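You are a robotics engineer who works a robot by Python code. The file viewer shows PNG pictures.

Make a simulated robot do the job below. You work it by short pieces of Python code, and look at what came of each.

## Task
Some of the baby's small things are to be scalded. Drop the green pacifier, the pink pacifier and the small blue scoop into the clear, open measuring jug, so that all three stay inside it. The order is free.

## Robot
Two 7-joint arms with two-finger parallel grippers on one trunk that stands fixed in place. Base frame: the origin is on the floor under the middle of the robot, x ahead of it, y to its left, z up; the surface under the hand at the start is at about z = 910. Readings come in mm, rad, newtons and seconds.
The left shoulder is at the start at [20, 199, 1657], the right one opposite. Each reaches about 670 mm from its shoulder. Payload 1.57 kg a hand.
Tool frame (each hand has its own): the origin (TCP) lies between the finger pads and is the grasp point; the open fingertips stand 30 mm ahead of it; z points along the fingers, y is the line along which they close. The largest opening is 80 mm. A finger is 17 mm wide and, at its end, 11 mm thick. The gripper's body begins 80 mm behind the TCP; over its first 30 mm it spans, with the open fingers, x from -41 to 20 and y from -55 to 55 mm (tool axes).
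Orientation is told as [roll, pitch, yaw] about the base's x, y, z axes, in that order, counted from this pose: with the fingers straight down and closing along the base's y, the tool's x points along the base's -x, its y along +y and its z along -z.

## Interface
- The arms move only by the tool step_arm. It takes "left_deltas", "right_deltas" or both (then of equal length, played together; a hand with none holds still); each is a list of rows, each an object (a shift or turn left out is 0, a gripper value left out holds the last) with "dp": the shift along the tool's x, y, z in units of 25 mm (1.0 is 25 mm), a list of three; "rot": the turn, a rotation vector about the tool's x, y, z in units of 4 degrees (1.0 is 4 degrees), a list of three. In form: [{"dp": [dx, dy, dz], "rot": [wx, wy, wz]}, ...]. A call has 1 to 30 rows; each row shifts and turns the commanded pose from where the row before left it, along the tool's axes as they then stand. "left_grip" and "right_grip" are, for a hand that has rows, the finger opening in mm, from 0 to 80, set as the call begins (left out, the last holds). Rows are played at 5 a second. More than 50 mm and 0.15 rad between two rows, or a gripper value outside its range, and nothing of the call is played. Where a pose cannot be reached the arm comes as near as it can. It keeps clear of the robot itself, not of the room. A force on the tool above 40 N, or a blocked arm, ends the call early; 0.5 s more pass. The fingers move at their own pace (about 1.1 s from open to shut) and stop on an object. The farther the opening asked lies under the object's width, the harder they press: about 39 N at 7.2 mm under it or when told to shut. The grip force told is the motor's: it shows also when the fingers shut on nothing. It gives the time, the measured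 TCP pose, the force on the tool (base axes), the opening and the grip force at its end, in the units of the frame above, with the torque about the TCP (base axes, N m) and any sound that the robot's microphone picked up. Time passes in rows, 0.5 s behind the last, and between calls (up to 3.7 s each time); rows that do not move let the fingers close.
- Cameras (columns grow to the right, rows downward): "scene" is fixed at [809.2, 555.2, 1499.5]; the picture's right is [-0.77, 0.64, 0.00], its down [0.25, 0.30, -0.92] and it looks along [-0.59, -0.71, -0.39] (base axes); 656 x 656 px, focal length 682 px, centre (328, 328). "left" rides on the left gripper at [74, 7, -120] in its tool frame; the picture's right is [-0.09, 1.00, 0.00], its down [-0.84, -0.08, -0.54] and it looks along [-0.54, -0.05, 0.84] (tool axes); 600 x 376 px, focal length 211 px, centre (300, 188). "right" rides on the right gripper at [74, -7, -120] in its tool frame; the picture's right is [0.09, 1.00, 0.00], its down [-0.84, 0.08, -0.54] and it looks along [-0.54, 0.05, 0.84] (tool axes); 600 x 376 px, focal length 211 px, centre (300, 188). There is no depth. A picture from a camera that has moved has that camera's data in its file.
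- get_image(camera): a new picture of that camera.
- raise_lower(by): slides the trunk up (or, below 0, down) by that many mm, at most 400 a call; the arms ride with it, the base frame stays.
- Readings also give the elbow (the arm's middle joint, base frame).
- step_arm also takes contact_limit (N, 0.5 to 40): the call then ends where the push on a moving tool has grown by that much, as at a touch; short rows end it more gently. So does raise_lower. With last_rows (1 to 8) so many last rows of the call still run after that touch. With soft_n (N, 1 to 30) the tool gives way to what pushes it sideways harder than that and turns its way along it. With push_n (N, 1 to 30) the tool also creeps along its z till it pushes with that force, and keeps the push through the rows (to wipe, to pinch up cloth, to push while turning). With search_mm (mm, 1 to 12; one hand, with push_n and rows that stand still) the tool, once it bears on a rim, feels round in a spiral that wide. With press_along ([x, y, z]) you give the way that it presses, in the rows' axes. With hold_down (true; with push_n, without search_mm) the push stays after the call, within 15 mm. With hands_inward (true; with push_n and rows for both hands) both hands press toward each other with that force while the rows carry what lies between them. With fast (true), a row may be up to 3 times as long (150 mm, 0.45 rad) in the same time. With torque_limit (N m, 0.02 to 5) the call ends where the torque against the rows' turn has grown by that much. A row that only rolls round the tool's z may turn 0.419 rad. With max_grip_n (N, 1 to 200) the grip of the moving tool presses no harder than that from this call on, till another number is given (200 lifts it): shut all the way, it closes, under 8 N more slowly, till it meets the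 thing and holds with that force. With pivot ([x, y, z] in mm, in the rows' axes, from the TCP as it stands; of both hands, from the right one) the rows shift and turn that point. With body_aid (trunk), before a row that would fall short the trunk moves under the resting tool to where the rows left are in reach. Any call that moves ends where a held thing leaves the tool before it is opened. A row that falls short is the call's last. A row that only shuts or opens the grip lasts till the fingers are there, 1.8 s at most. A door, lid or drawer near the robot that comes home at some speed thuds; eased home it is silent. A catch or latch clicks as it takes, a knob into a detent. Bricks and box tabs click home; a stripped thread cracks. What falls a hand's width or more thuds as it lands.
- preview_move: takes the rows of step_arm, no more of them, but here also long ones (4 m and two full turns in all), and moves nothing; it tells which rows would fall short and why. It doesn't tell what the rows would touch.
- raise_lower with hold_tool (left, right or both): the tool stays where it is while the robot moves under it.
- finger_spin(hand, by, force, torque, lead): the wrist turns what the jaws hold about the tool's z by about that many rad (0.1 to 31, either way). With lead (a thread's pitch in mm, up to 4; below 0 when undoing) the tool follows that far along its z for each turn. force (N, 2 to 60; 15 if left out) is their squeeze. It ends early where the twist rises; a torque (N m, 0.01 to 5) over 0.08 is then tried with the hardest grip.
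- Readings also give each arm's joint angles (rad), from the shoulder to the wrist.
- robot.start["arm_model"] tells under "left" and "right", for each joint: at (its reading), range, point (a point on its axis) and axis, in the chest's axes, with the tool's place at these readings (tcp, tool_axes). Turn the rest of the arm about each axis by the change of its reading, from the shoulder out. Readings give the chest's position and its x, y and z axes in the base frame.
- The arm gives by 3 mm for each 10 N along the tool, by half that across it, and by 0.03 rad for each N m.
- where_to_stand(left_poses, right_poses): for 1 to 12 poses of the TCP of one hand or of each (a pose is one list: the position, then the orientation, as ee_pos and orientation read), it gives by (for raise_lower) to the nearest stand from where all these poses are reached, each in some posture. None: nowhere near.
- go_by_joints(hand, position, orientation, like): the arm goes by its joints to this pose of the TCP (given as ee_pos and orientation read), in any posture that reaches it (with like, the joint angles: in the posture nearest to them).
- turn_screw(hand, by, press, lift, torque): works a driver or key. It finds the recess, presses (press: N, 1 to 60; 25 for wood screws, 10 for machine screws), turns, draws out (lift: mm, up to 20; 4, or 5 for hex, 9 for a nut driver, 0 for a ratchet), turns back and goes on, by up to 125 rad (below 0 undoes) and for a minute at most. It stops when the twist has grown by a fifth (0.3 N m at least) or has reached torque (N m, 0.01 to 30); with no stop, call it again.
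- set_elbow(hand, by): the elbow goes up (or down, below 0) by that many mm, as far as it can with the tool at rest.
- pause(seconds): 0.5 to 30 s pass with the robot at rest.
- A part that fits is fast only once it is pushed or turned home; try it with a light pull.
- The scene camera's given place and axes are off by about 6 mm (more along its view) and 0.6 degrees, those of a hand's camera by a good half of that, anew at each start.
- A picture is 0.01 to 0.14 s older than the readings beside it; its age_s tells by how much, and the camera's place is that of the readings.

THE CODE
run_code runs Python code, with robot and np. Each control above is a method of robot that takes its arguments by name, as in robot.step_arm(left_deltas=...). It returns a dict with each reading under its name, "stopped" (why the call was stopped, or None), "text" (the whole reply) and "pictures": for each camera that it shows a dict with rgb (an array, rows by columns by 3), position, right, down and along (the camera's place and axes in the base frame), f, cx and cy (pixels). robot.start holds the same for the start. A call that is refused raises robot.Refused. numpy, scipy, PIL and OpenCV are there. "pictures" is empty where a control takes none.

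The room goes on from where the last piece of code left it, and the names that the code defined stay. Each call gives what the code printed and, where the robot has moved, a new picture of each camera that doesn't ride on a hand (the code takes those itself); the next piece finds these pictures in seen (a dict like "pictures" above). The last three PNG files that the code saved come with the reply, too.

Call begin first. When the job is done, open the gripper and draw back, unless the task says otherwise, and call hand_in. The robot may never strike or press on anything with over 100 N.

Request:
begin()

```text
The code runs in /workdir/runs/start0.
time_s: 0.0
left_ee_pos: [308.1, 290.3, 1294.0]
left_orientation: [0.0, -0.001, 0.001]
left_contact_force: [-0.2, -0.1, 0.3]
left_torque: [0.01, 0.03, 0.05]
left_gripper_width: 79.9
left_gripper_force: 0.1
left_joint angles: [0.344, 0.834, -0.494, 1.726, 0.888, -1.635, 0.445]
left_elbow: [100.4, 369.9, 1505.9]
right_ee_pos: [273.8, -262.1, 1270.6]
right_orientation: [0.0, 0.0, 0.0]
right_contact_force: [-0.1, -0.1, 0.3]
right_torque: [0.0, -0.03, 0.0]
right_gripper_width: 79.9
right_gripper_force: 0.0
right_joint angles: [0.234, 0.853, -0.576, 1.869, 0.833, -1.564, 0.599]
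right_elbow: [78.9, -370.1, 1497.5]
trunk travel left (down, up): [-1032.0, 208.0]
chest position: [0.4, 0.4, 1657.0]
chest axes: [[1.0, 0.0, 0.0], [0.0, 1.0, 0.0], [0.0, 0.0, 1.0]]
at 0 s; pictures: scene
```

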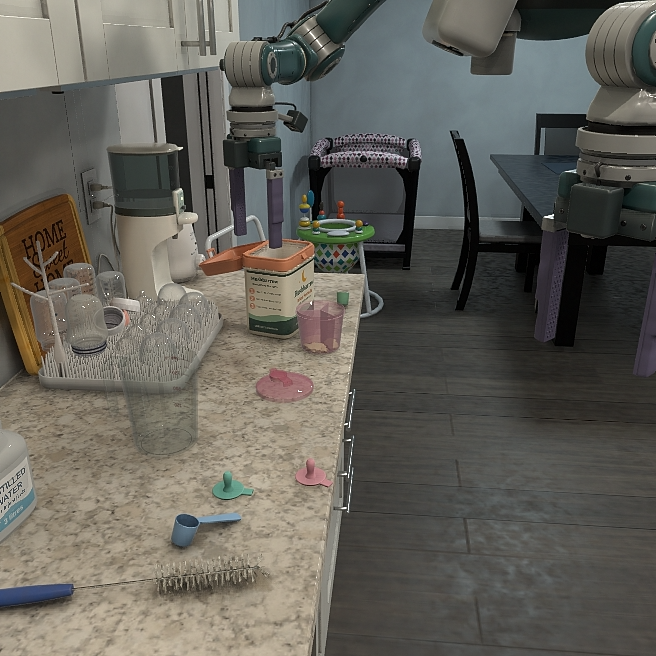

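```python
from PIL import Image
import numpy as np, json
print(robot.start.keys())
print(robot.start['arm_model'])
P={}
for c in ['scene','left','right']:
    r=robot.get_image(camera=c)
    p=r['pictures'][c]; P[c]=p
    print(c,{k:v for k,v in p.items() if k!='rgb'})
Image.fromarray(P['left']['rgb']).resize((1200,752),Image.LANCZOS).save('l.png')
Image.fromarray(P['right']['rgb']).resize((1200,752),Image.LANCZOS).save('r.png')
Image.fromarray(P['scene']['rgb']).crop((80,300,380,600)).resize((1200,1200),Image.LANCZOS).save('s.png')
```

```text
dict_keys(['stopped', 'text', 'time_s', 'left_ee_pos', 'left_orientation', 'left_contact_force', 'left_torque', 'left_gripper_width', 'left_gripper_force', 'left_joint angles', 'left_elbow', 'right_ee_pos', 'right_orientation', 'right_contact_force', 'right_torque', 'right_gripper_width', 'right_gripper_force', 'right_joint angles', 'right_elbow', 'trunk travel left (down, up)', 'chest position', 'chest axes', 'pictures', 'arm_model'])
{'left': {'at': [0.34418, 0.83427, -0.4941, 1.72665, 0.88767, -1.6359, 0.44541], 'range': [[-1.15192, 2.96706], [-0.40143, 2.56563], [-2.56563, 2.56563], [0.03491, 2.51327], [-2.86234, 2.86234], [-2.00713, 2.00713], [-3.00197, 3.00197]], 'point': [[20.0, 137.8, 0.0], [20.0, 198.9, 0.0], [36.3, 252.1, -45.4], [99.0, 367.8, -152.1], [172.4, 355.3, -164.0], [307.6, 290.8, -154.3], [307.6, 290.8, -209.3]], 'axis': [[0.0, -1.0, 0.0], [0.9414, 0.0, 0.3374], [-0.2266, -0.7409, 0.6323], [-0.2263, -0.5913, -0.774], [-0.9007, 0.4297, -0.0649], [-0.4306, -0.9026, 0.0], [0.0002, -0.0001, 1.0]], 'slides': [False, False, False, False, False, False, False], 'tcp': [307.6, 290.8, -364.3], 'tool_axes': [[-1.0, -0.0002, 0.0002], [-0.0002, 1.0, 0.0001], [-0.0002, 0.0001, -1.0]]}, 'right': {'at': [0.233, 0.85259, -0.57631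, 1.86995, 0.83287, -1.56329, 0.59935], 'range': [[-1.15192, 2.96706], [-0.40143, 2.56563], [-2.56563, 2.56563], [0.03491, 2.51327], [-2.86234, 2.86234], [-2.00713, 2.00713], [-3.00197, 3.00197]], 'point': [[20.0, -137.8, 0.0], [20.0, -198.9, 0.0], [30.9, -253.0, -45.9], [80.2, -369.7, -158.5], [149.4, -345.9, -176.7], [273.3, -261.1, -177.8], [273.3, -261.1, -232.8]], 'axis': [[0.0, -1.0, 0.0], [-0.973, 0.0, -0.231], [0.152, -0.753, -0.6402], [0.3843, -0.5518, 0.7402], [0.8253, 0.5646, -0.0077], [0.5646, -0.8254, 0.0005], [0.0002, -0.0005, -1.0]], 'slides': [False, False, False, False, False, False, False], 'tcp': [273.3, -261.2, -387.8], 'tool_axes': [[-1.0, -0.0005, -0.0002], [-0.0005, 1.0, -0.0005], [0.0002, -0.0005, -1.0]]}}
scene {'position': array([ 809.2,  555.2, 1499.5]), 'right': array([-0.7707,  0.6371,  0.    ]), 'down': array([ 0.2458,  0.2973, -0.9226]), 'along': array([-0.5878, -0.7111, -0.3857]), 'f': 682.5, 'cx': 328.0, 'cy': 328.0, 'age_s': 0.1}
left {'position': array([ 234.3,  296.8, 1411.9]), 'right': array([ 0.0933,  0.9957, -0.0013]), 'down': array([ 0.8371, -0.0777,  0.5416]), 'along': array([ 0.5391, -0.0516, -0.8407]), 'f': 211.4, 'cx': 300.0, 'cy': 188.0, 'age_s': 0.053}
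right {'position': array([ 199.5, -269.4, 1389.1]), 'right': array([-9.240e-02,  9.957e-01, -6.000e-04]), 'down': array([0.8363, 0.078 , 0.5427]), 'along': array([ 0.5404,  0.0497, -0.8399]), 'f': 211.4, 'cx': 300.0, 'cy': 188.0, 'age_s': 0.04}
at 0 s; pictures: l.png, r.png, s.png
```

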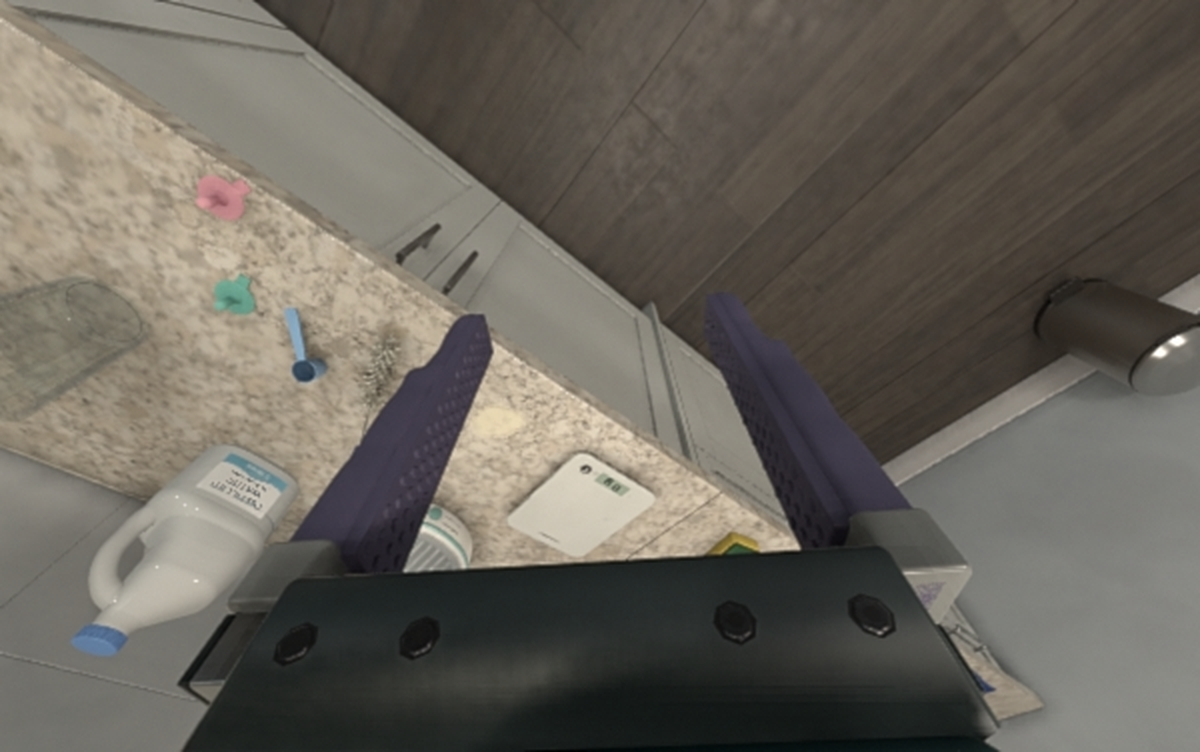

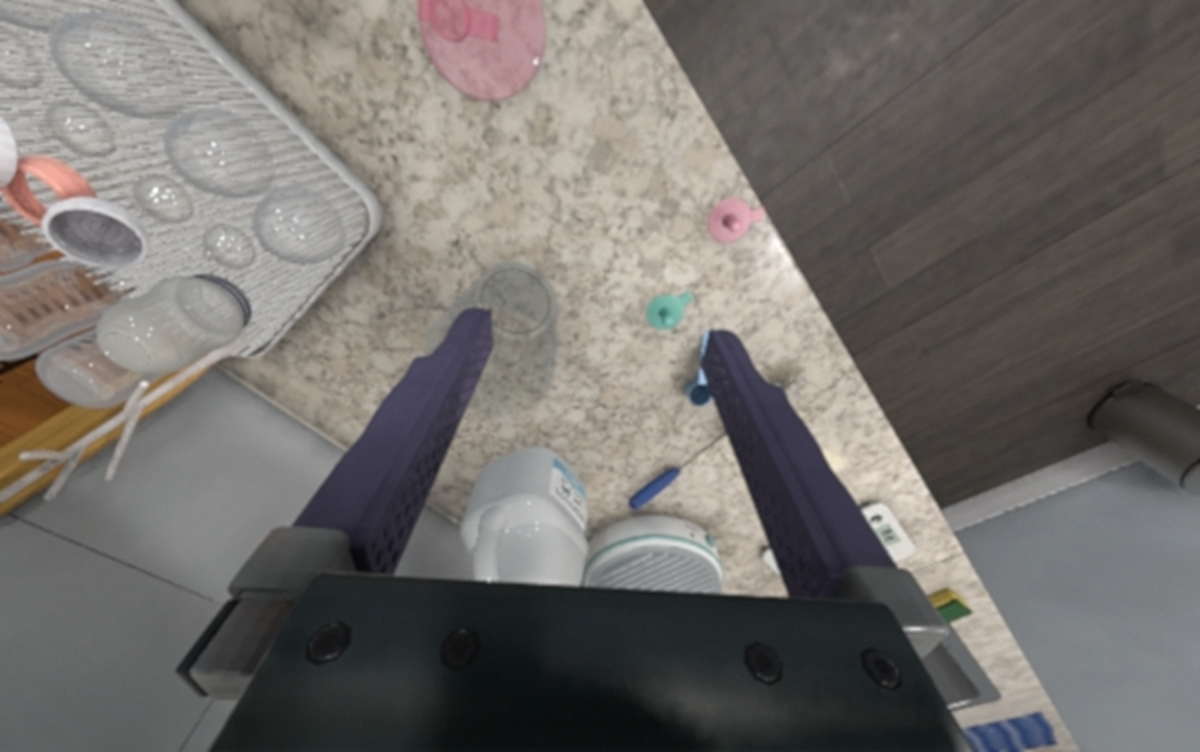

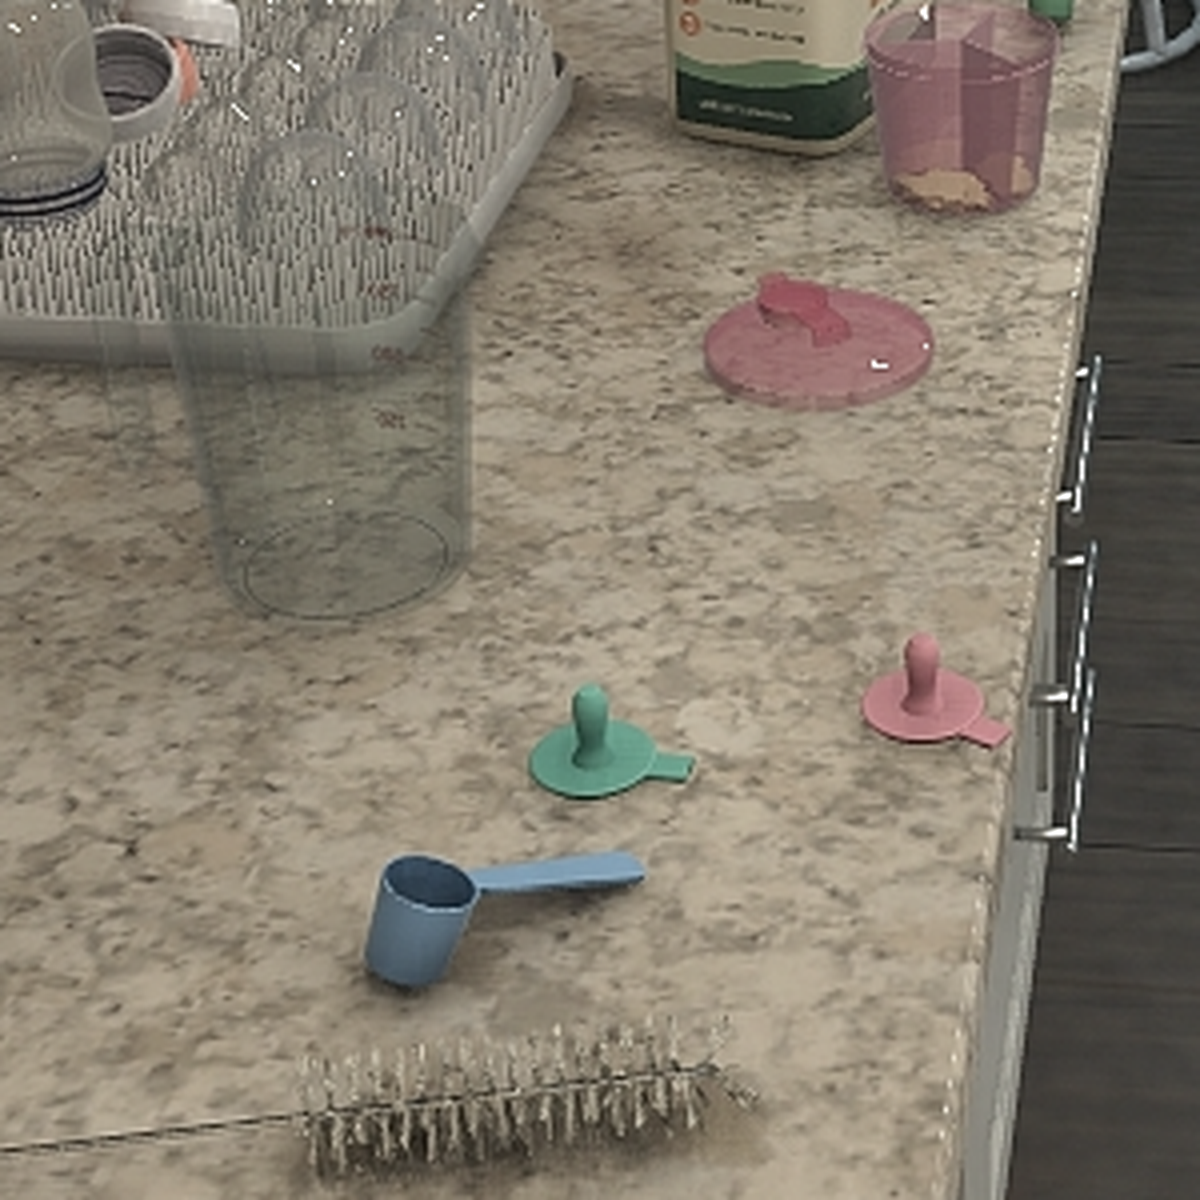

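```python
def ray(p,u,v):
    d=p['along']+p['right']*(u-p['cx'])/p['f']+p['down']*(v-p['cy'])/p['f']
    return np.array(p['position'],float),d/np.linalg.norm(d)
def onz(p,u,v,z):
    o,d=ray(p,u,v); return o+d*(z-o[2])/d[2]
def tri(obs):
    A=np.zeros((3,3));b=np.zeros(3)
    for p,u,v in obs:
        o,d=ray(p,u,v);M=np.eye(3)-np.outer(d,d);A+=M;b+=M@o
    X=np.linalg.solve(A,b)
    return X,[round(float(np.linalg.norm(np.cross(X-ray(p,u,v)[0],ray(p,u,v)[1]))),1) for p,u,v in obs]
def proj(p,X):
    d=np.array(X,float)-p['position'];z=d@p['along']
    return np.array([p['cx']+p['f']*(d@p['right'])/z,p['cy']+p['f']*(d@p['down'])/z])
np.set_printoptions(precision=1,suppress=True)
S,L,R=P['scene'],P['left'],P['right']
s=lambda u,v:(S,80+u/4,300+v/4)
l=lambda u,v:(L,u/2,v/2)
r_=lambda u,v:(R,u/2,v/2)
print('green',tri([s(592,758),l(235,296),r_(665,312)]))
print('green tip',tri([s(590,690),l(219,303),r_(666,320)]))
print('pink',tri([s(923,704),l(222,197),r_(729,219)]))
print('pink tip',tri([s(921,638),l(202,203),r_(733,224)]))
print('scoop cup top',tri([s(429,884),l(304,371),r_(699,394)]))
print('scoop end',tri([s(638,865),l(290,310)]))
print('jug base',tri([s(346,565),l(105,312),r_(515,301)]))
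for n,o in dict(g=s(592,758),p=s(923,704),jb=s(346,565),jl=s(220,575),jr=s(470,560),brush0=s(310,1110),brush1=s(740,1070),edge1=s(1040,560),edge2=s(955,1100)).items(): print(n,onz(*o,910))
```

```text
green (array([ 399.2, -171.6,  911.2]), [7.5, 8.8, 6.8])
green tip (array([ 397.5, -173.3,  937.1]), [6.4, 7.4, 7.1])
pink (array([ 286.7, -121.3,  910.4]), [6.7, 8.3, 5.4])
pink tip (array([ 286.5, -123.6,  937.3]), [6.4, 7.0, 4.8])
scoop cup top (array([ 496.2, -113.1,  940.1]), [8.0, 7.1, 6.6])
scoop end (array([ 417.5, -115.9,  905.2]), [7.2, 7.2])
jug base (array([ 404.1, -353.4,  907.1]), [8.5, 8.2, 6.2])
g [ 402.5 -161.3  910. ]
p [ 290.9 -111.8  910. ]
jb [ 410.2 -333.8  910. ]
jl [ 452.4 -359.   910. ]
jr [ 370.1 -305.4  910. ]
brush0 [560.2 -65.8 910. ]
brush1 [451.6   2.2 910. ]
edge1 [ 193.5 -159.4  910. ]
edge2 [409.1  53.7 910. ]
at 0 s; pictures: none, as the robot has not moved
```

```python
from scipy.spatial.transform import Rotation as Rot
e1=onz(*r_(645,0),910); e2=onz(*r_(945,515),910); print('edge',e1,e2)
w1=onz(*r_(225,370),910); w2=onz(*r_(455,522),910); print('wall',w1,w2)
t=(e2-e1)/np.linalg.norm(e2-e1); n=np.array([t[1],-t[0],0]); print(t*100,n*100)
dep=lambda X:(np.array(X)-e1)@n
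print('wall depth',dep(w1),dep(w2),'jug',dep([404,-353,0]), 'scene cam',dep(S['position']))
for D in [260,300,330,360]:
    out=[]
    for u,v in [(0,94),(110,82),(222,68)]:
        o,d=ray(S,u,v); k=(D-dep(o))/(d@n); out.append(o+k*d)
    print(D,out)
Image.fromarray(S['rgb']).crop((0,0,330,330)).resize((1155,1155),Image.LANCZOS).save('s.png')
```

```text
edge [ 122.3 -238.1  910. ] [735.  373.2 910. ]
wall [ 544.8 -741.4  910. ] [ 831.8 -463.9  910. ]
[70.8 70.6  0. ] [ 70.6 -70.8   0. ]
wall depth 654.6948925124832 660.95693456561 jug 280.28543912474845 scene cam -76.49359078852216
260 [array([ 634. ,  -94.9, 1459.2]), array([ 464.1, -264.4, 1456.9]), array([  73.5, -654.1, 1454.7])]
300 [array([ 613.1, -172.2, 1454.4]), array([ 423.1, -361.8, 1451.8]), array([ -14. , -797.9, 1449.3])]
330 [array([ 597.5, -230.2, 1450.8]), array([ 392.3, -434.9, 1448. ]), array([ -79.6, -905.7, 1445.3])]
360 [array([ 581.9, -288.1, 1447.2]), array([ 361.5, -508. , 1444.2]), array([ -145.2, -1013.5,  1441.3])]
at 0 s; pictures: s.png
```

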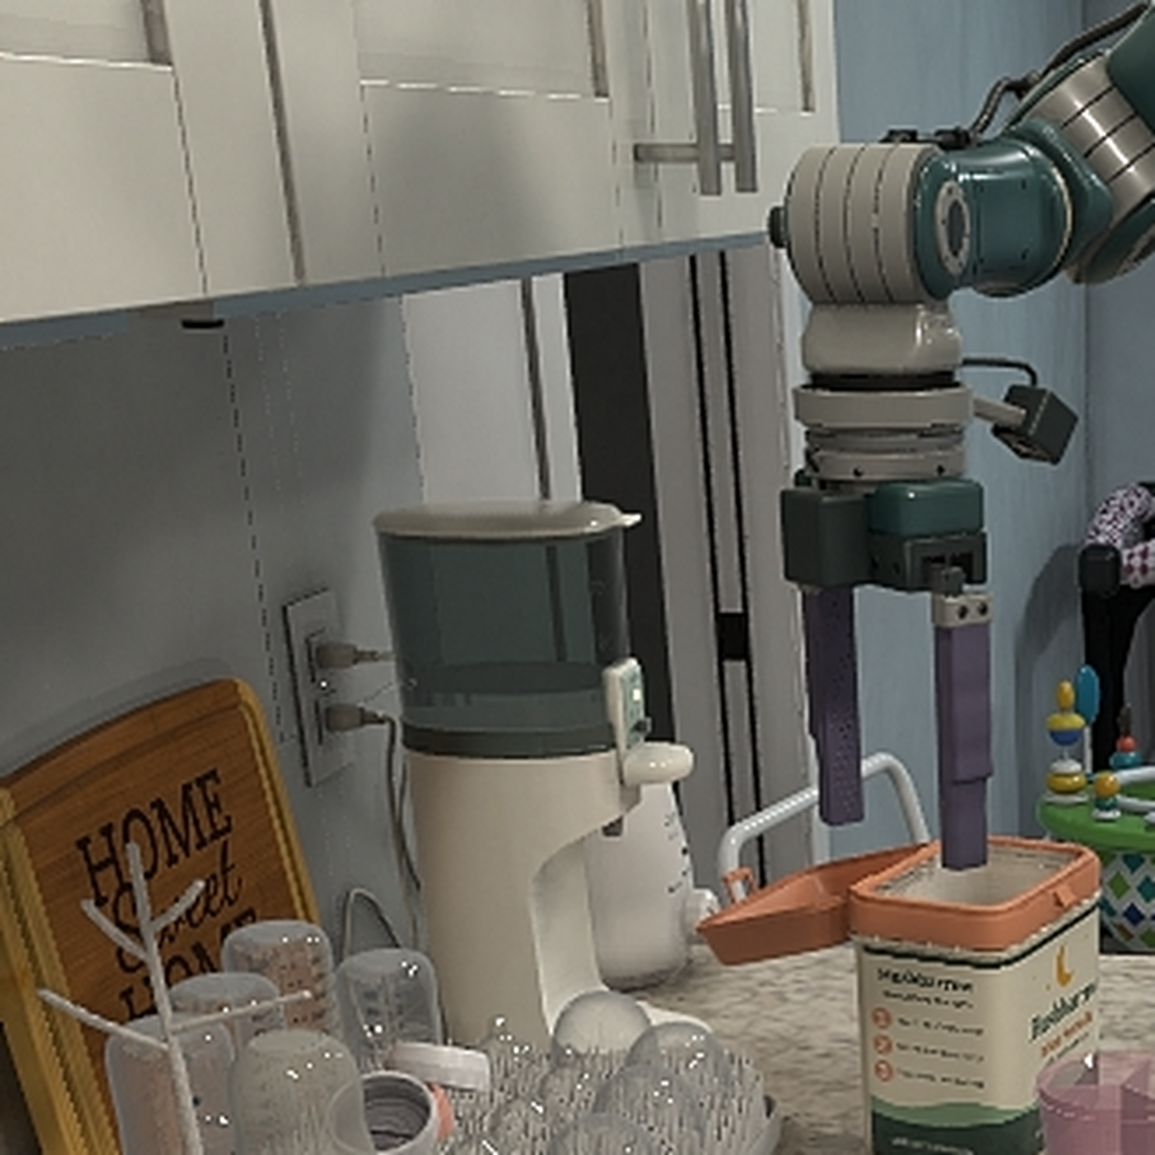

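```python
R0=np.diag([-1.,1,-1])
def RM(o): return Rot.from_euler('xyz',o).as_matrix()@R0
def OR(Rm): return Rot.from_matrix(Rm@R0.T).as_euler('xyz')
poses=[[399,-171,945,0,0,0],[287,-121,945,0,0,0],[404,-353,1000,0,0,-0.5],[404,-353,1150,0,0,-0.5],[450,-115,940,0,-0.6,0],[450,-115,1100,0,-0.6,0]]
print(robot.where_to_stand(right_poses=poses)['text'])
for p in poses+[[404,-353,1050,0,0.3,-0.5],[404,-353,1050,0,0.3,0.5],[404,-353,1050,0,-0.5,-0.5]]: print(p,robot.where_to_stand(right_poses=[p])['text'])
```

```text
by: -300.0
[399, -171, 945, 0, 0, 0] by: -500.0
[287, -121, 945, 0, 0, 0] by: -300.0
[404, -353, 1000, 0, 0, -0.5] by: -400.0
[404, -353, 1150, 0, 0, -0.5] by: -300.0
[450, -115, 940, 0, -0.6, 0] by: -400.0
[450, -115, 1100, 0, -0.6, 0] by: -200.0
[404, -353, 1050, 0, 0.3, -0.5] by: None
[404, -353, 1050, 0, 0.3, 0.5] by: None
[404, -353, 1050, 0, -0.5, -0.5] by: -300.0
at 0 s; pictures: scene
```

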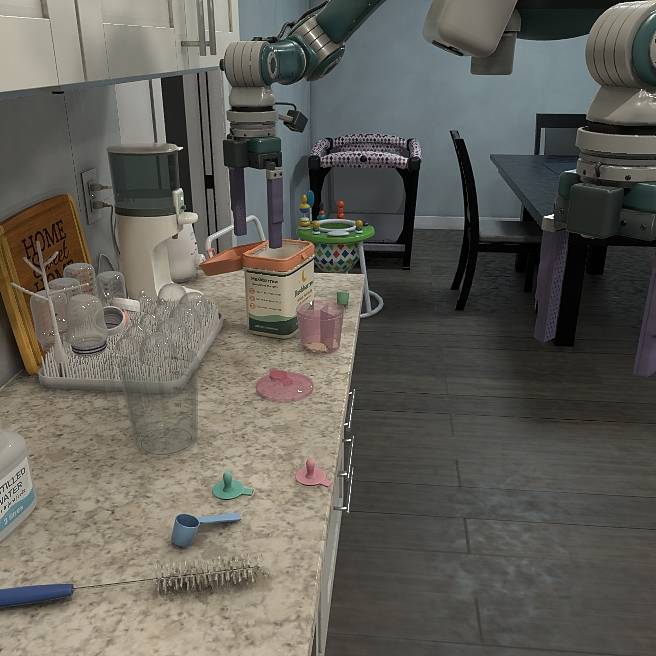

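```python
last=robot.start
def show(r):
    global last
    last=r
    print('stopped',r['stopped'],'| t',r['time_s'],'| pos',r['right_ee_pos'],'ori',[round(float(x),3) for x in r['right_orientation']],'F',r['right_contact_force'],'w',r['right_gripper_width'],'gf',r['right_gripper_force'],'elbow',r['right_elbow'],'chest',r['chest position'],'q',[round(float(x),2) for x in r['right_joint angles']])
    for ln in r['text'].split('\n'):
        if not ln.startswith(('left_','right_','time_s','chest','trunk travel')): print('   >',ln)
def rows_to(pos,Rt,step=20,rstep=0.08,p0=None,Rc=None,nmin=1):
    p0=np.array(last['right_ee_pos'],float) if p0 is None else np.array(p0,float)
    Rc=RM(last['right_orientation']) if Rc is None else Rc
    d=np.array(pos,float)-p0
    rv=Rot.from_matrix(Rc.T@Rt).as_rotvec()
    N=max(nmin,int(np.ceil(np.linalg.norm(d)/step)),int(np.ceil(np.linalg.norm(rv)/rstep)))
    rows=[];Rk=Rc.copy()
    for i in range(N):
        rows.append({'dp':list(map(float,Rk.T@(d/N)/25)),'rot':list(map(float,rv/N/np.radians(4)))})
        Rk=Rk@Rot.from_rotvec(rv/N).as_matrix()
    return rows
def goto(pos,ori=None,step=20,rstep=0.08,check=True,**kw):
    Rt=RM(last['right_orientation']) if ori is None else (RM(ori) if np.ndim(ori)==1 else ori)
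    rows=rows_to(pos,Rt,step,rstep)
    assert len(rows)<=30,len(rows)
    r=robot.step_arm(right_deltas=rows,**kw); show(r); return r
def prev(pos,ori):
    Rt=RM(ori) if np.ndim(ori)==1 else ori
    print(robot.preview_move(right_deltas=rows_to(pos,Rt))['text'])
def pic(cam='right',name=None,k=2,crop=None):
    p=robot.get_image(camera=cam)['pictures'][cam]
    if name:
        im=Image.fromarray(p['rgb'])
        if crop: im=im.crop(crop)
        im.resize((im.width*k,im.height*k),Image.LANCZOS).save(name)
    return p
show(robot.raise_lower(by=-120))
show(robot.raise_lower(by=-220,hold_tool='right'))
R1=pic('right','r.png')
```

```text
stopped None | t 2.1 | pos [273.7, -262.0, 1148.6] ori [0.0, 0.0, 0.0] F [-0.3, 0.7, 0.2] w 79.9 gf 0.0 elbow [77.8, -370.7, 1376.8] chest [-0.1, -0.3, 1538.4] q [0.23, 0.85, -0.57, 1.87, 0.83, -1.56, 0.6]
stopped None | t 5.6 | pos [273.6, -262.0, 1148.5] ori [0.0, 0.0, 0.0] F [-0.1, 0.7, 0.5] w 79.9 gf 0.1 elbow [125.4, -402.9, 1266.5] chest [0.2, 0.6, 1343.5] q [0.79, 1.06, -0.55, 2.17, 1.43, -2.01, 0.89]
   > right hand out of reach, approached as far as the arm can: row 1
at 6 s; pictures: scene, r.png
```

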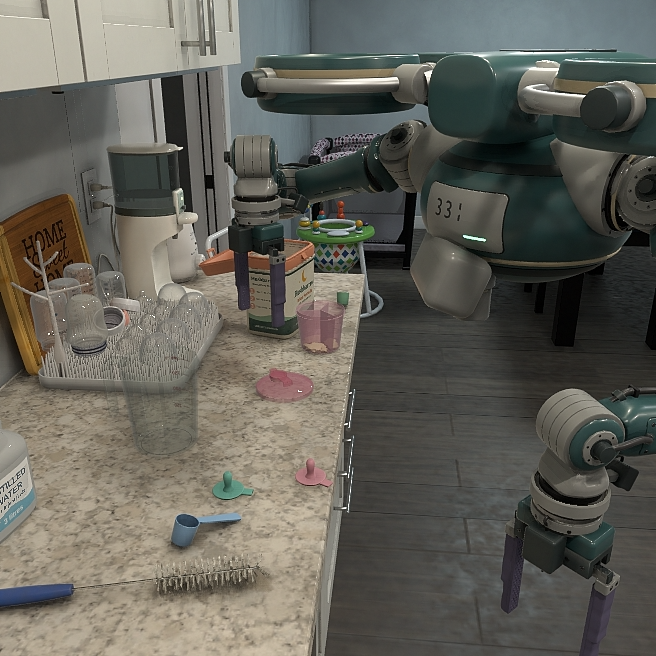

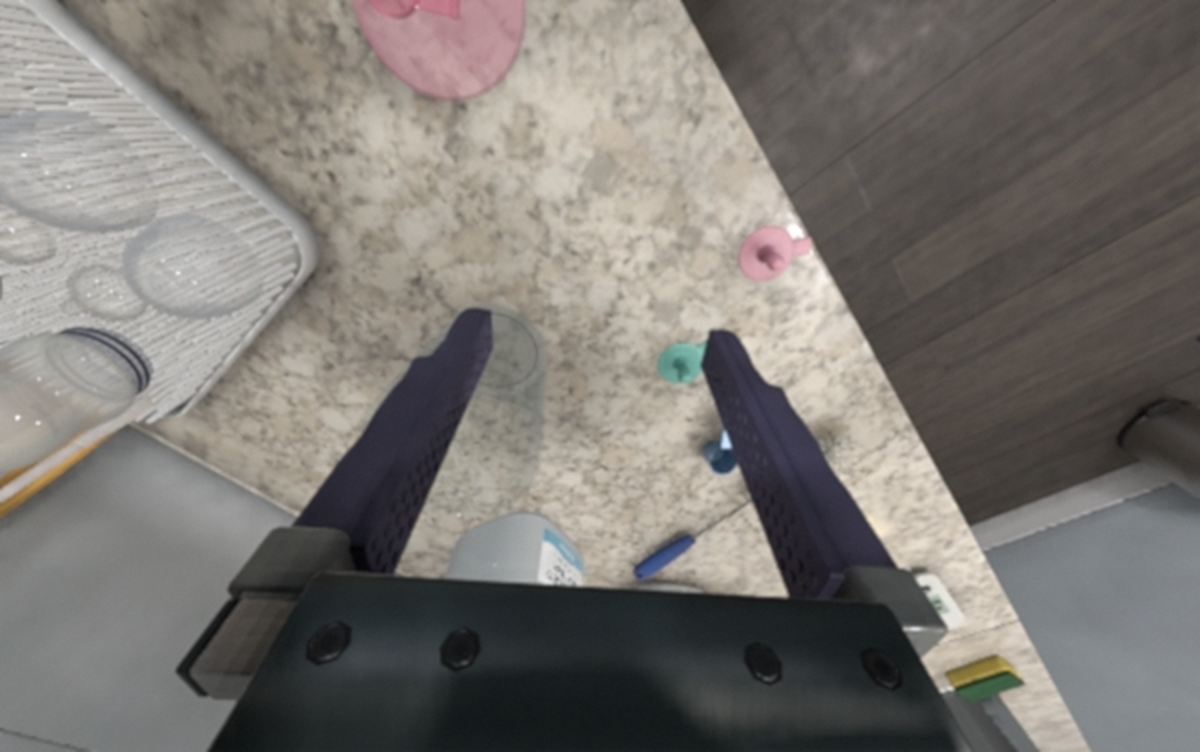

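```python
S1=seen['scene']
for z in [910,1000,1030,1050,1070]: print(z,proj(S1,[404,-353,z]),proj(R1,[404,-353,z]))
Image.fromarray(S1['rgb']).crop((90,310,230,470)).resize((980,1120),Image.BICUBIC).save('s.png')
print('green',tri([r_(665,312),(R1,681/2,362/2),l(235,296)]),onz(R1,681/2,362/2,912),onz(R,665/2,312/2,912),onz(L,235/2,296/2,912))
print('pink',tri([r_(729,219),(R1,766/2,253/2),l(222,197)]),onz(R1,766/2,253/2,912),onz(R,729/2,219/2,912),onz(L,222/2,197/2,912))
prev([400,-330,1150],[0,-0.25,-0.4])
prev([400,-330,1150],[0,0,-0.4])
```

```text
910 [164.4 435. ] [246.9 172.9]
1000 [159.2 385.8] [234.8 200.3]
1030 [157.3 368.7] [229.5 212.4]
1050 [156.1 357.1] [225.5 221.7]
1070 [154.8 345.3] [220.9 232.1]
green (array([ 396.8, -172.4,  922. ]), [4.8, 1.4, 6.1]) [ 404.1 -169.5  912. ] [ 406.2 -170.6  912. ] [ 393.6 -178.9  912. ]
pink (array([ 286.7, -122.7,  920.4]), [3.6, 2.3, 5.8]) [ 291.3 -118.8  912. ] [ 291.9 -120.8  912. ] [ 281.7 -128.3  912. ]
every row is in reach
every row is in reach
at 6 s; pictures: scene, s.png
```

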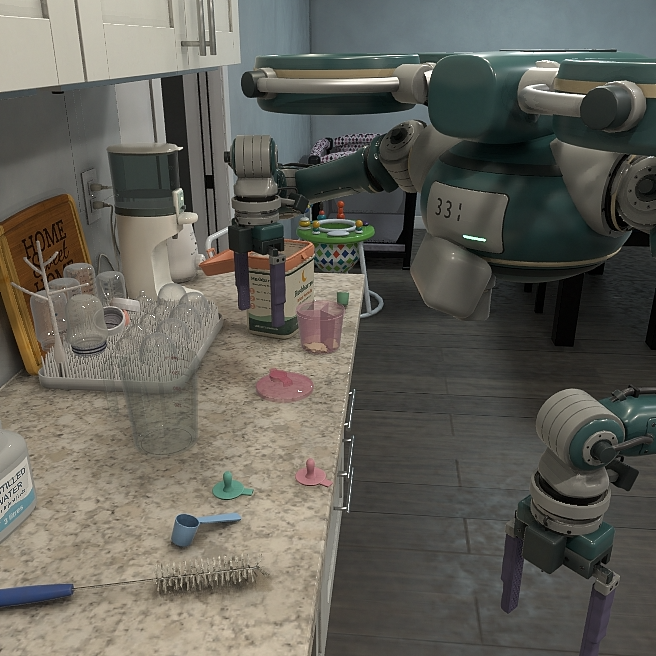

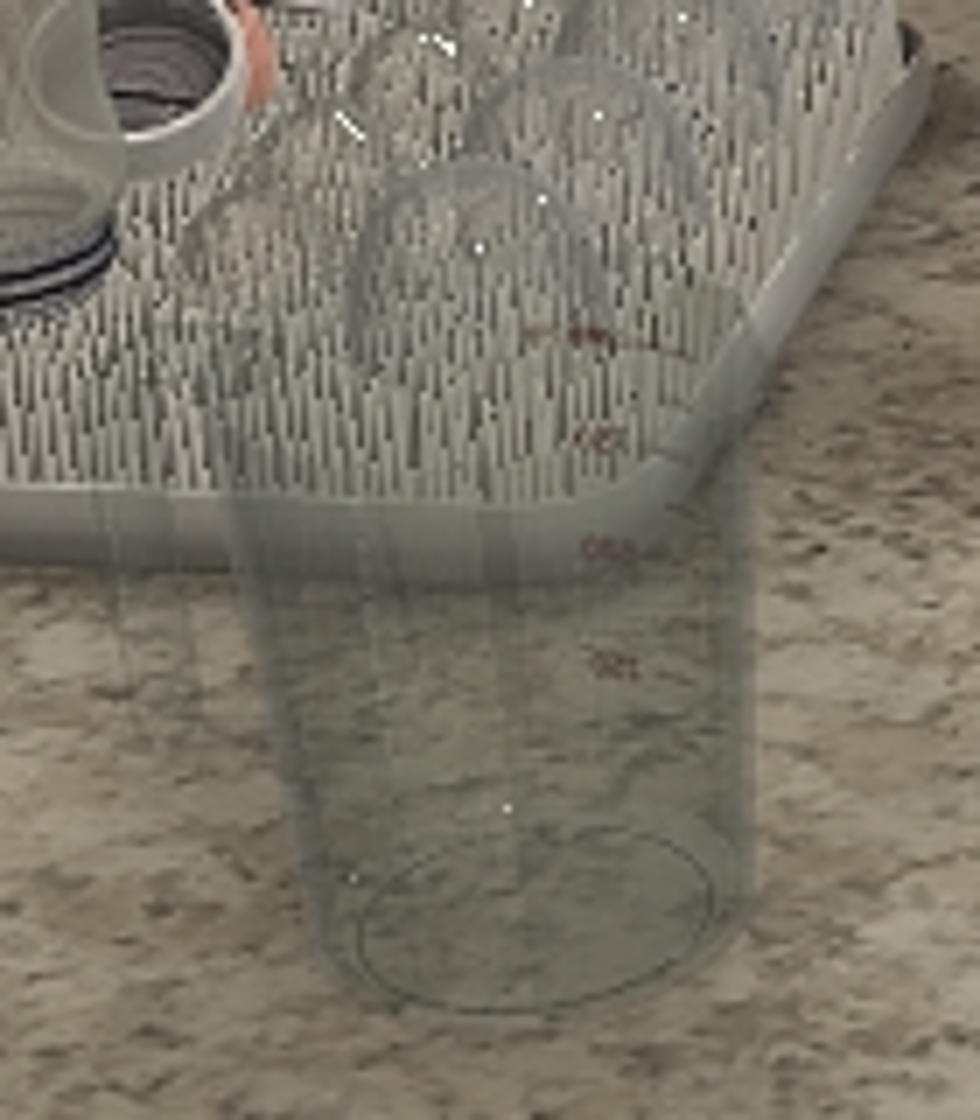

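```python
goto([395,-325,1150],[0,-0.05,-0.4])
R2=pic('right','r.png')
```

```text
stopped None | t 7.5 | pos [395.6, -324.6, 1151.9] ori [-0.002, -0.046, -0.396] F [-0.6, -0.1, 0.4] w 79.9 gf 0.0 elbow [180.3, -374.7, 1302.3] chest [0.6, 0.4, 1341.8] q [1.23, 0.91, -0.93, 1.4, 1.25, -1.85, 0.76]
   > right joints allow a turn about the tool's z of: [2.269, -3.665]
at 8 s; pictures: scene, r.png
```

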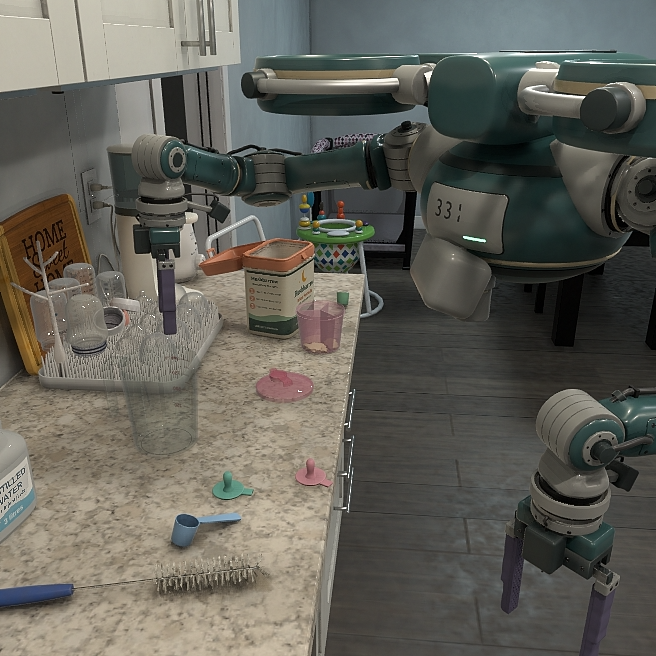

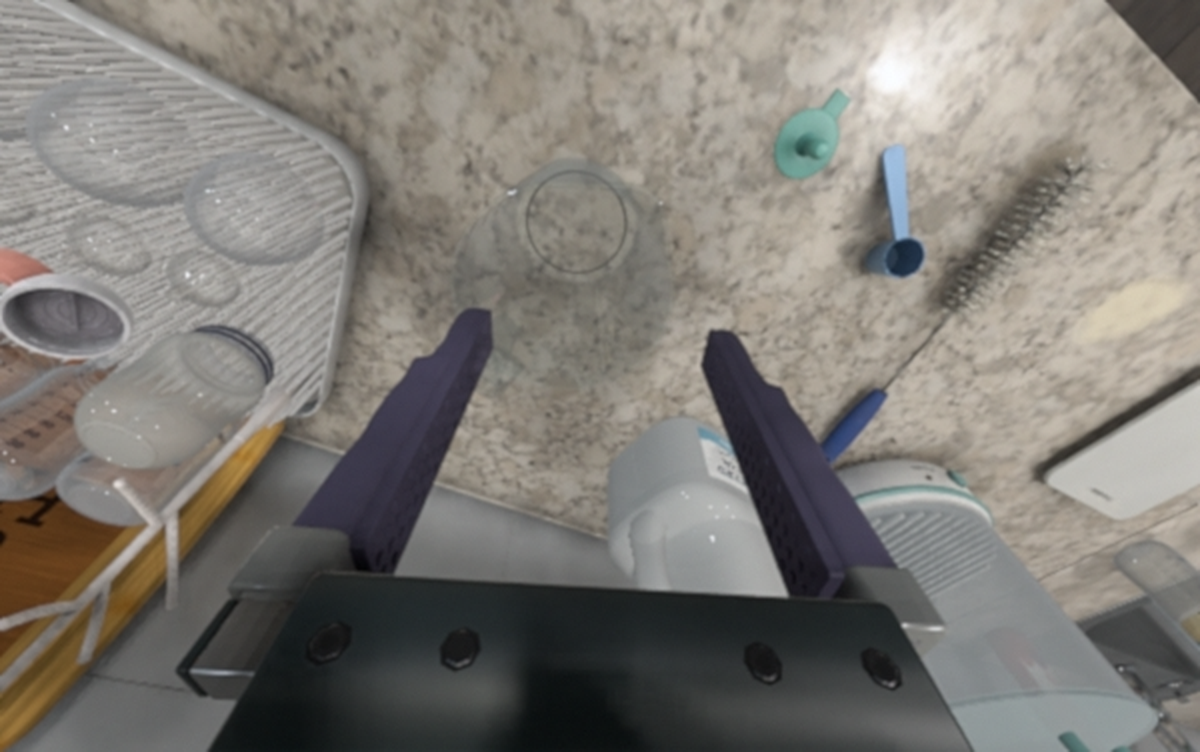

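```python
from PIL import ImageDraw
def overlay(p,curves,name,crop,k,col=(255,0,0)):
    im=Image.fromarray(p['rgb']).crop(crop); im=im.resize((im.width*k,im.height*k),Image.BICUBIC); d=ImageDraw.Draw(im)
    for c in curves:
        for X in c:
            u,v=proj(p,X); u=(u-crop[0])*k; v=(v-crop[1])*k
            d.ellipse([u-1.5,v-1.5,u+1.5,v+1.5],fill=col)
    im.save(name)
def circ(c,r,n=36): return [np.array(c,float)+r*np.array([np.cos(a),np.sin(a),0]) for a in np.linspace(0,2*np.pi,n,endpoint=False)]
def fitc(pts):
    pts=np.array(pts);A=np.c_[2*pts[:,:2],np.ones(len(pts))];b=(pts[:,:2]**2).sum(1);x=np.linalg.lstsq(A,b,rcond=None)[0];return x[:2],np.sqrt(x[2]+x[0]**2+x[1]**2)
c,rr=fitc([onz(R2,u/2,v/2,913) for u,v in [(526,222),(627,222),(577,171),(577,272)]]);print(c,rr)
JC=c
overlay(R2,[circ([*c,913],rr),circ([*c,1050],58)],'a.png',(200,50,380,230),6)
overlay(R2,[],'b.png',(200,50,380,230),6)
print('green',onz(R2,807/2,143/2,912),'scoop cup',tri([(R2,904/2,257/2),r_(699,394),l(304,371)]),'end',onz(R2,893/2,147/2,912))
```

```text
[ 408.2 -350.4] 41.119830194377535
green [ 403.  -167.1  912. ] scoop cup (array([ 493.7, -114.4,  950.1]), [2.7, 3.5, 5.5]) end [ 424.8 -106.   912. ]
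at 8 s; pictures: a.png, b.png
```

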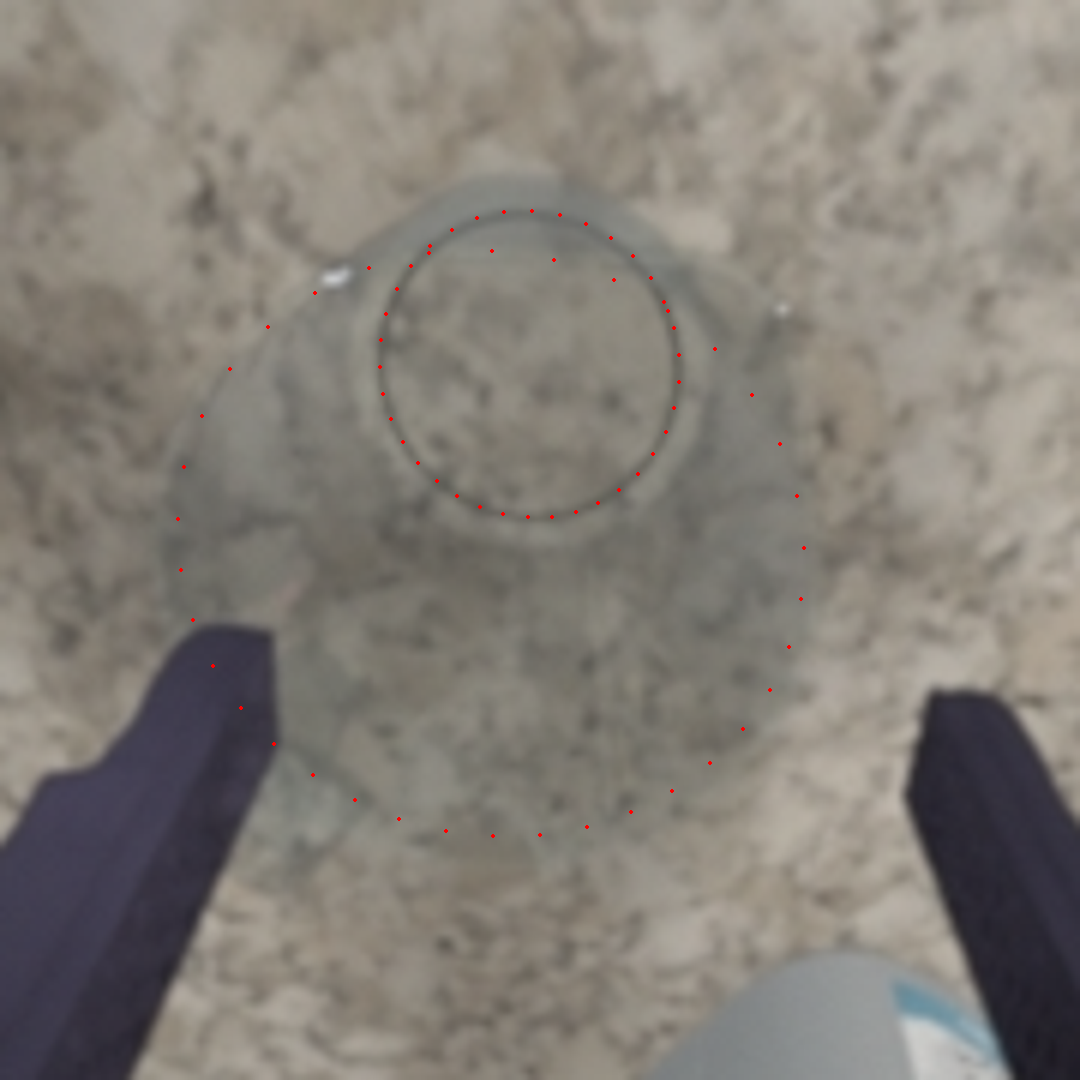

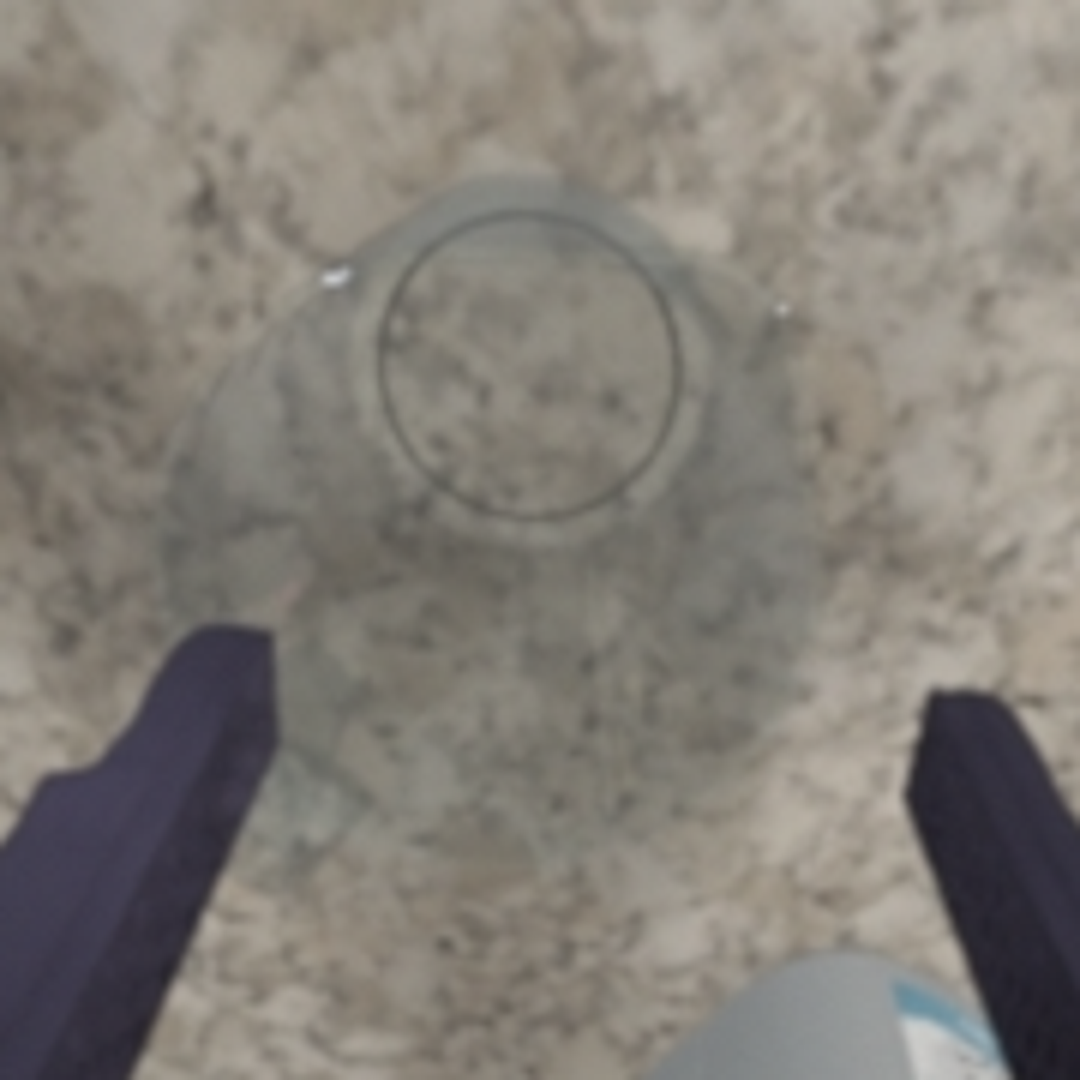

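```python
goto([400,-170,1130],[0,0,0],right_grip=40)
goto([400,-170,1010],[0,0,0])
prev([402,-168,945],[0,0,0])
R3=pic('right','r.png')
```

```text
stopped None | t 9.6 | pos [397.9, -169.6, 1130.2] ori [-0.004, -0.005, 0.0] F [0.6, -0.3, 0.1] w 39.8 gf 0.1 elbow [231.2, -305.9, 1290.3] chest [-0.1, -0.3, 1343.3] q [1.28, 0.57, -1.13, 1.46, 1.29, -1.81, 0.81]
   > right joints allow a turn about the tool's z of: [2.269, -3.84]
stopped None | t 11.3 | pos [400.2, -167.6, 1008.2] ori [0.003, 0.004, 0.0] F [-0.4, 0.3, 1.2] w 39.8 gf 0.2 elbow [216.4, -291.4, 1242.8] chest [-0.1, -0.3, 1343.3] q [1.06, 0.49, -1.22, 1.25, 1.12, -1.52, 0.69]
   > right joints allow a turn about the tool's z of: [3.142, -3.665]
every row is in reach
at 11 s; pictures: scene, r.png
```

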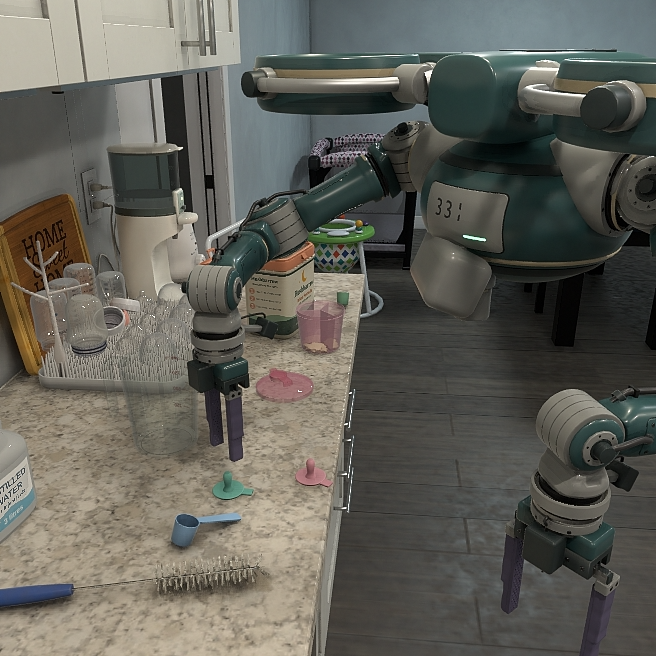

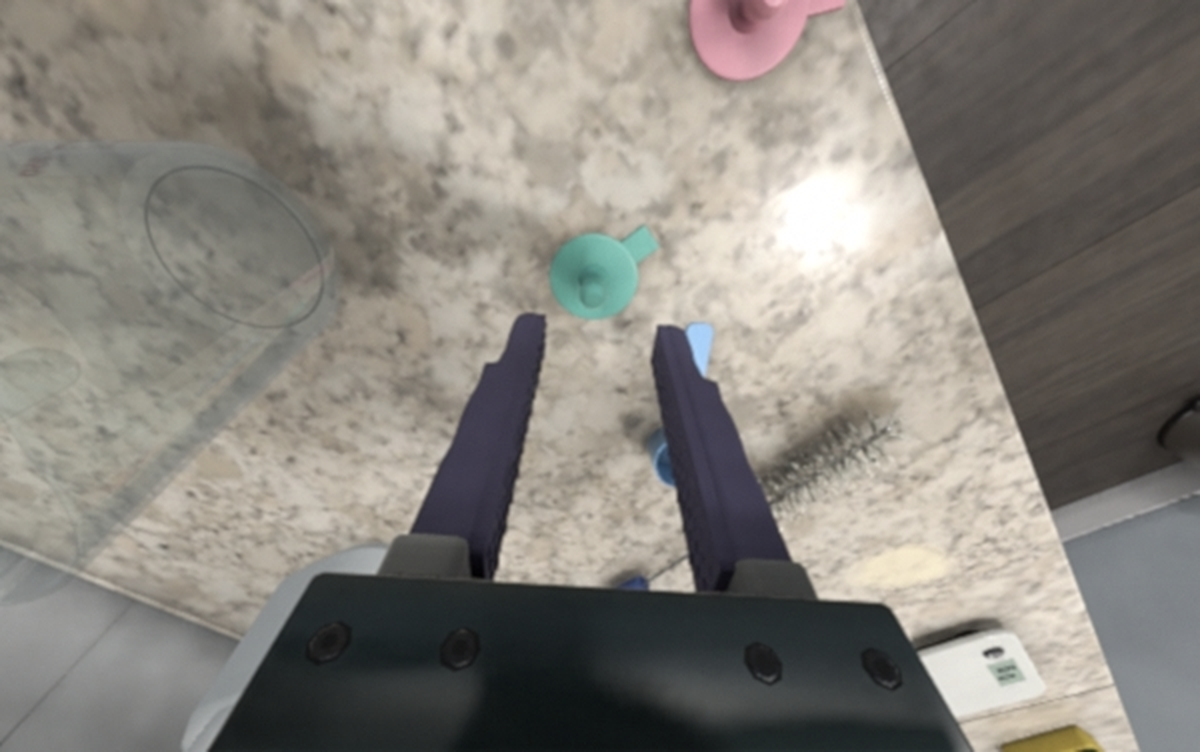

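```python
def tool(X): return np.array(last['right_ee_pos'])+RM(last['right_orientation'])@np.array(X,float)
w=last['right_gripper_width']/2
tips=[tool([x,y,30]) for x in (-8.5,8.5) for y in (-w,w,-w-11,w+11)]
print([proj(R3,t)*2 for t in tips])
c,rr=fitc([onz(R3,u/2,v/2,913) for u,v in [(550,275),(638,277),(594,234),(594,319)]]);print(c,rr)
print(tri([(R3,594/2,276/2),(R2,807/2,143/2),(R1,681/2,362/2)]))
print('tip',tri([(R3,592/2,296/2),(R2,819/2,150/2)]))
overlay(R3,[tips,circ([*c,913],rr),[[*c,z] for z in (913,923,933,943)]],'a.png',(240,100,380,210),8)
print('jug',fitc([onz(R3,u/2,v/2,913) for u,v in [(146,215),(200,166),(325,275),(272,327)]]))
```

```text
[array([551.6, 338. ]), array([649.1, 346. ]), array([524.2, 335.8]), array([675.7, 348.2]), array([552.9, 298.6]), array([656. , 307.5]), array([524. , 296.1]), array([684. , 309.9])]
[ 405.5 -170.9] 23.332018844152966
(array([ 401.1, -170.8,  919.1]), [0.8, 1.0, 1.1])
tip (array([ 402. , -172. ,  945.8]), [0.1, 0.1])
jug (array([ 409.2, -353.2]), np.float64(41.210585048810906))
at 11 s; pictures: a.png
```

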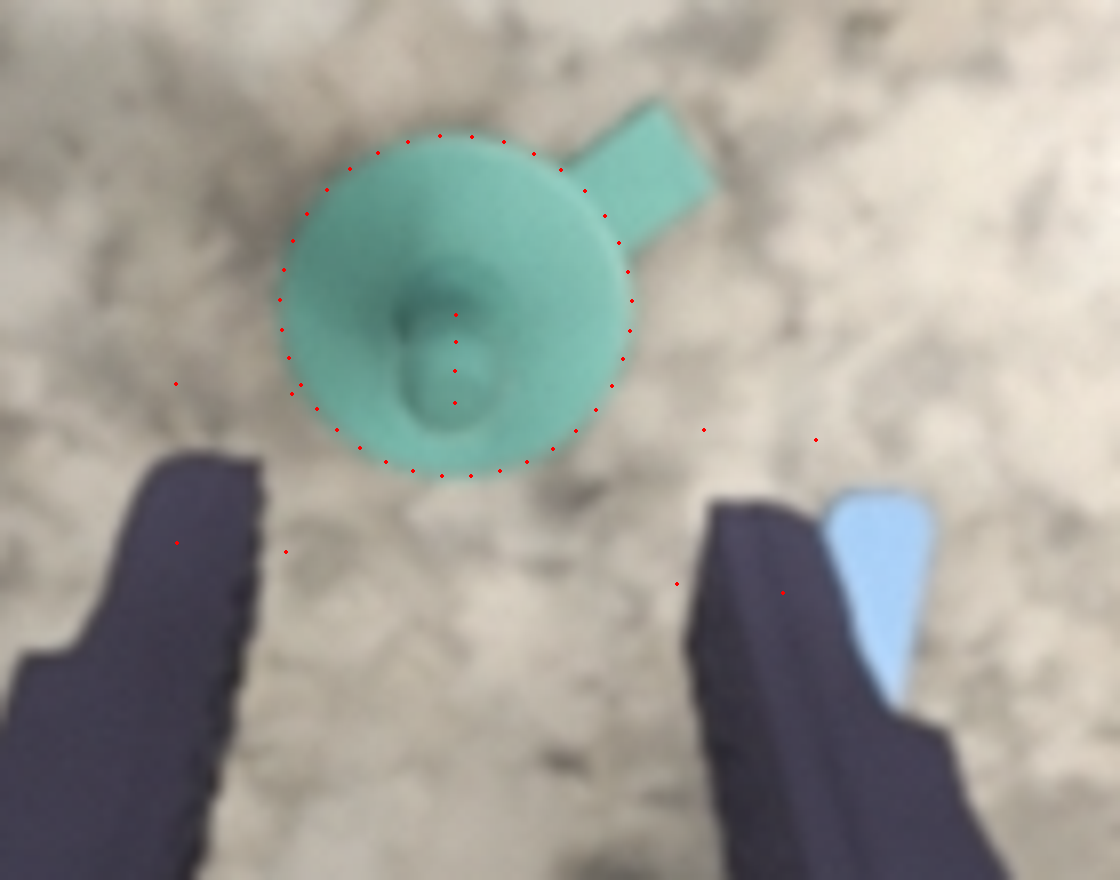

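```python
goto([401.3,-171,985],[0,0,0],step=10)
goto([401.3,-171,948],[0,0,0],step=6,contact_limit=4)
R4=pic('right','r.png',k=6,crop=(210,90,390,250))
S2=pic('scene')
w=last['right_gripper_width']/2
tips=[tool([x,y,30]) for x in (-8.5,8.5) for y in (-w,w,-w-11,w+11)]
overlay(S2,[tips,circ([401.3,-171,913],22.5)],'a.png',(170,430,290,560),8)
```

```text
stopped None | t 12.3 | pos [404.7, -172.3, 984.8] ori [-0.002, -0.002, 0.001] F [0.0, -0.9, -0.2] w 39.8 gf 0.1 elbow [214.5, -283.0, 1234.2] chest [-0.1, -0.3, 1343.3] q [1.02, 0.47, -1.23, 1.17, 1.09, -1.45, 0.65]
   > right joints allow a turn about the tool's z of: [2.443, -3.665]
stopped None | t 14.2 | pos [400.6, -170.1, 947.5] ori [-0.002, -0.003, 0.001] F [0.1, -0.6, 0.4] w 39.8 gf 0.1 elbow [212.8, -272.0, 1219.5] chest [-0.1, -0.3, 1343.3] q [0.96, 0.41, -1.24, 1.06, 1.05, -1.35, 0.61]
   > right joints allow a turn about the tool's z of: [3.142, -3.665]
at 14 s; pictures: scene, r.png, a.png
```

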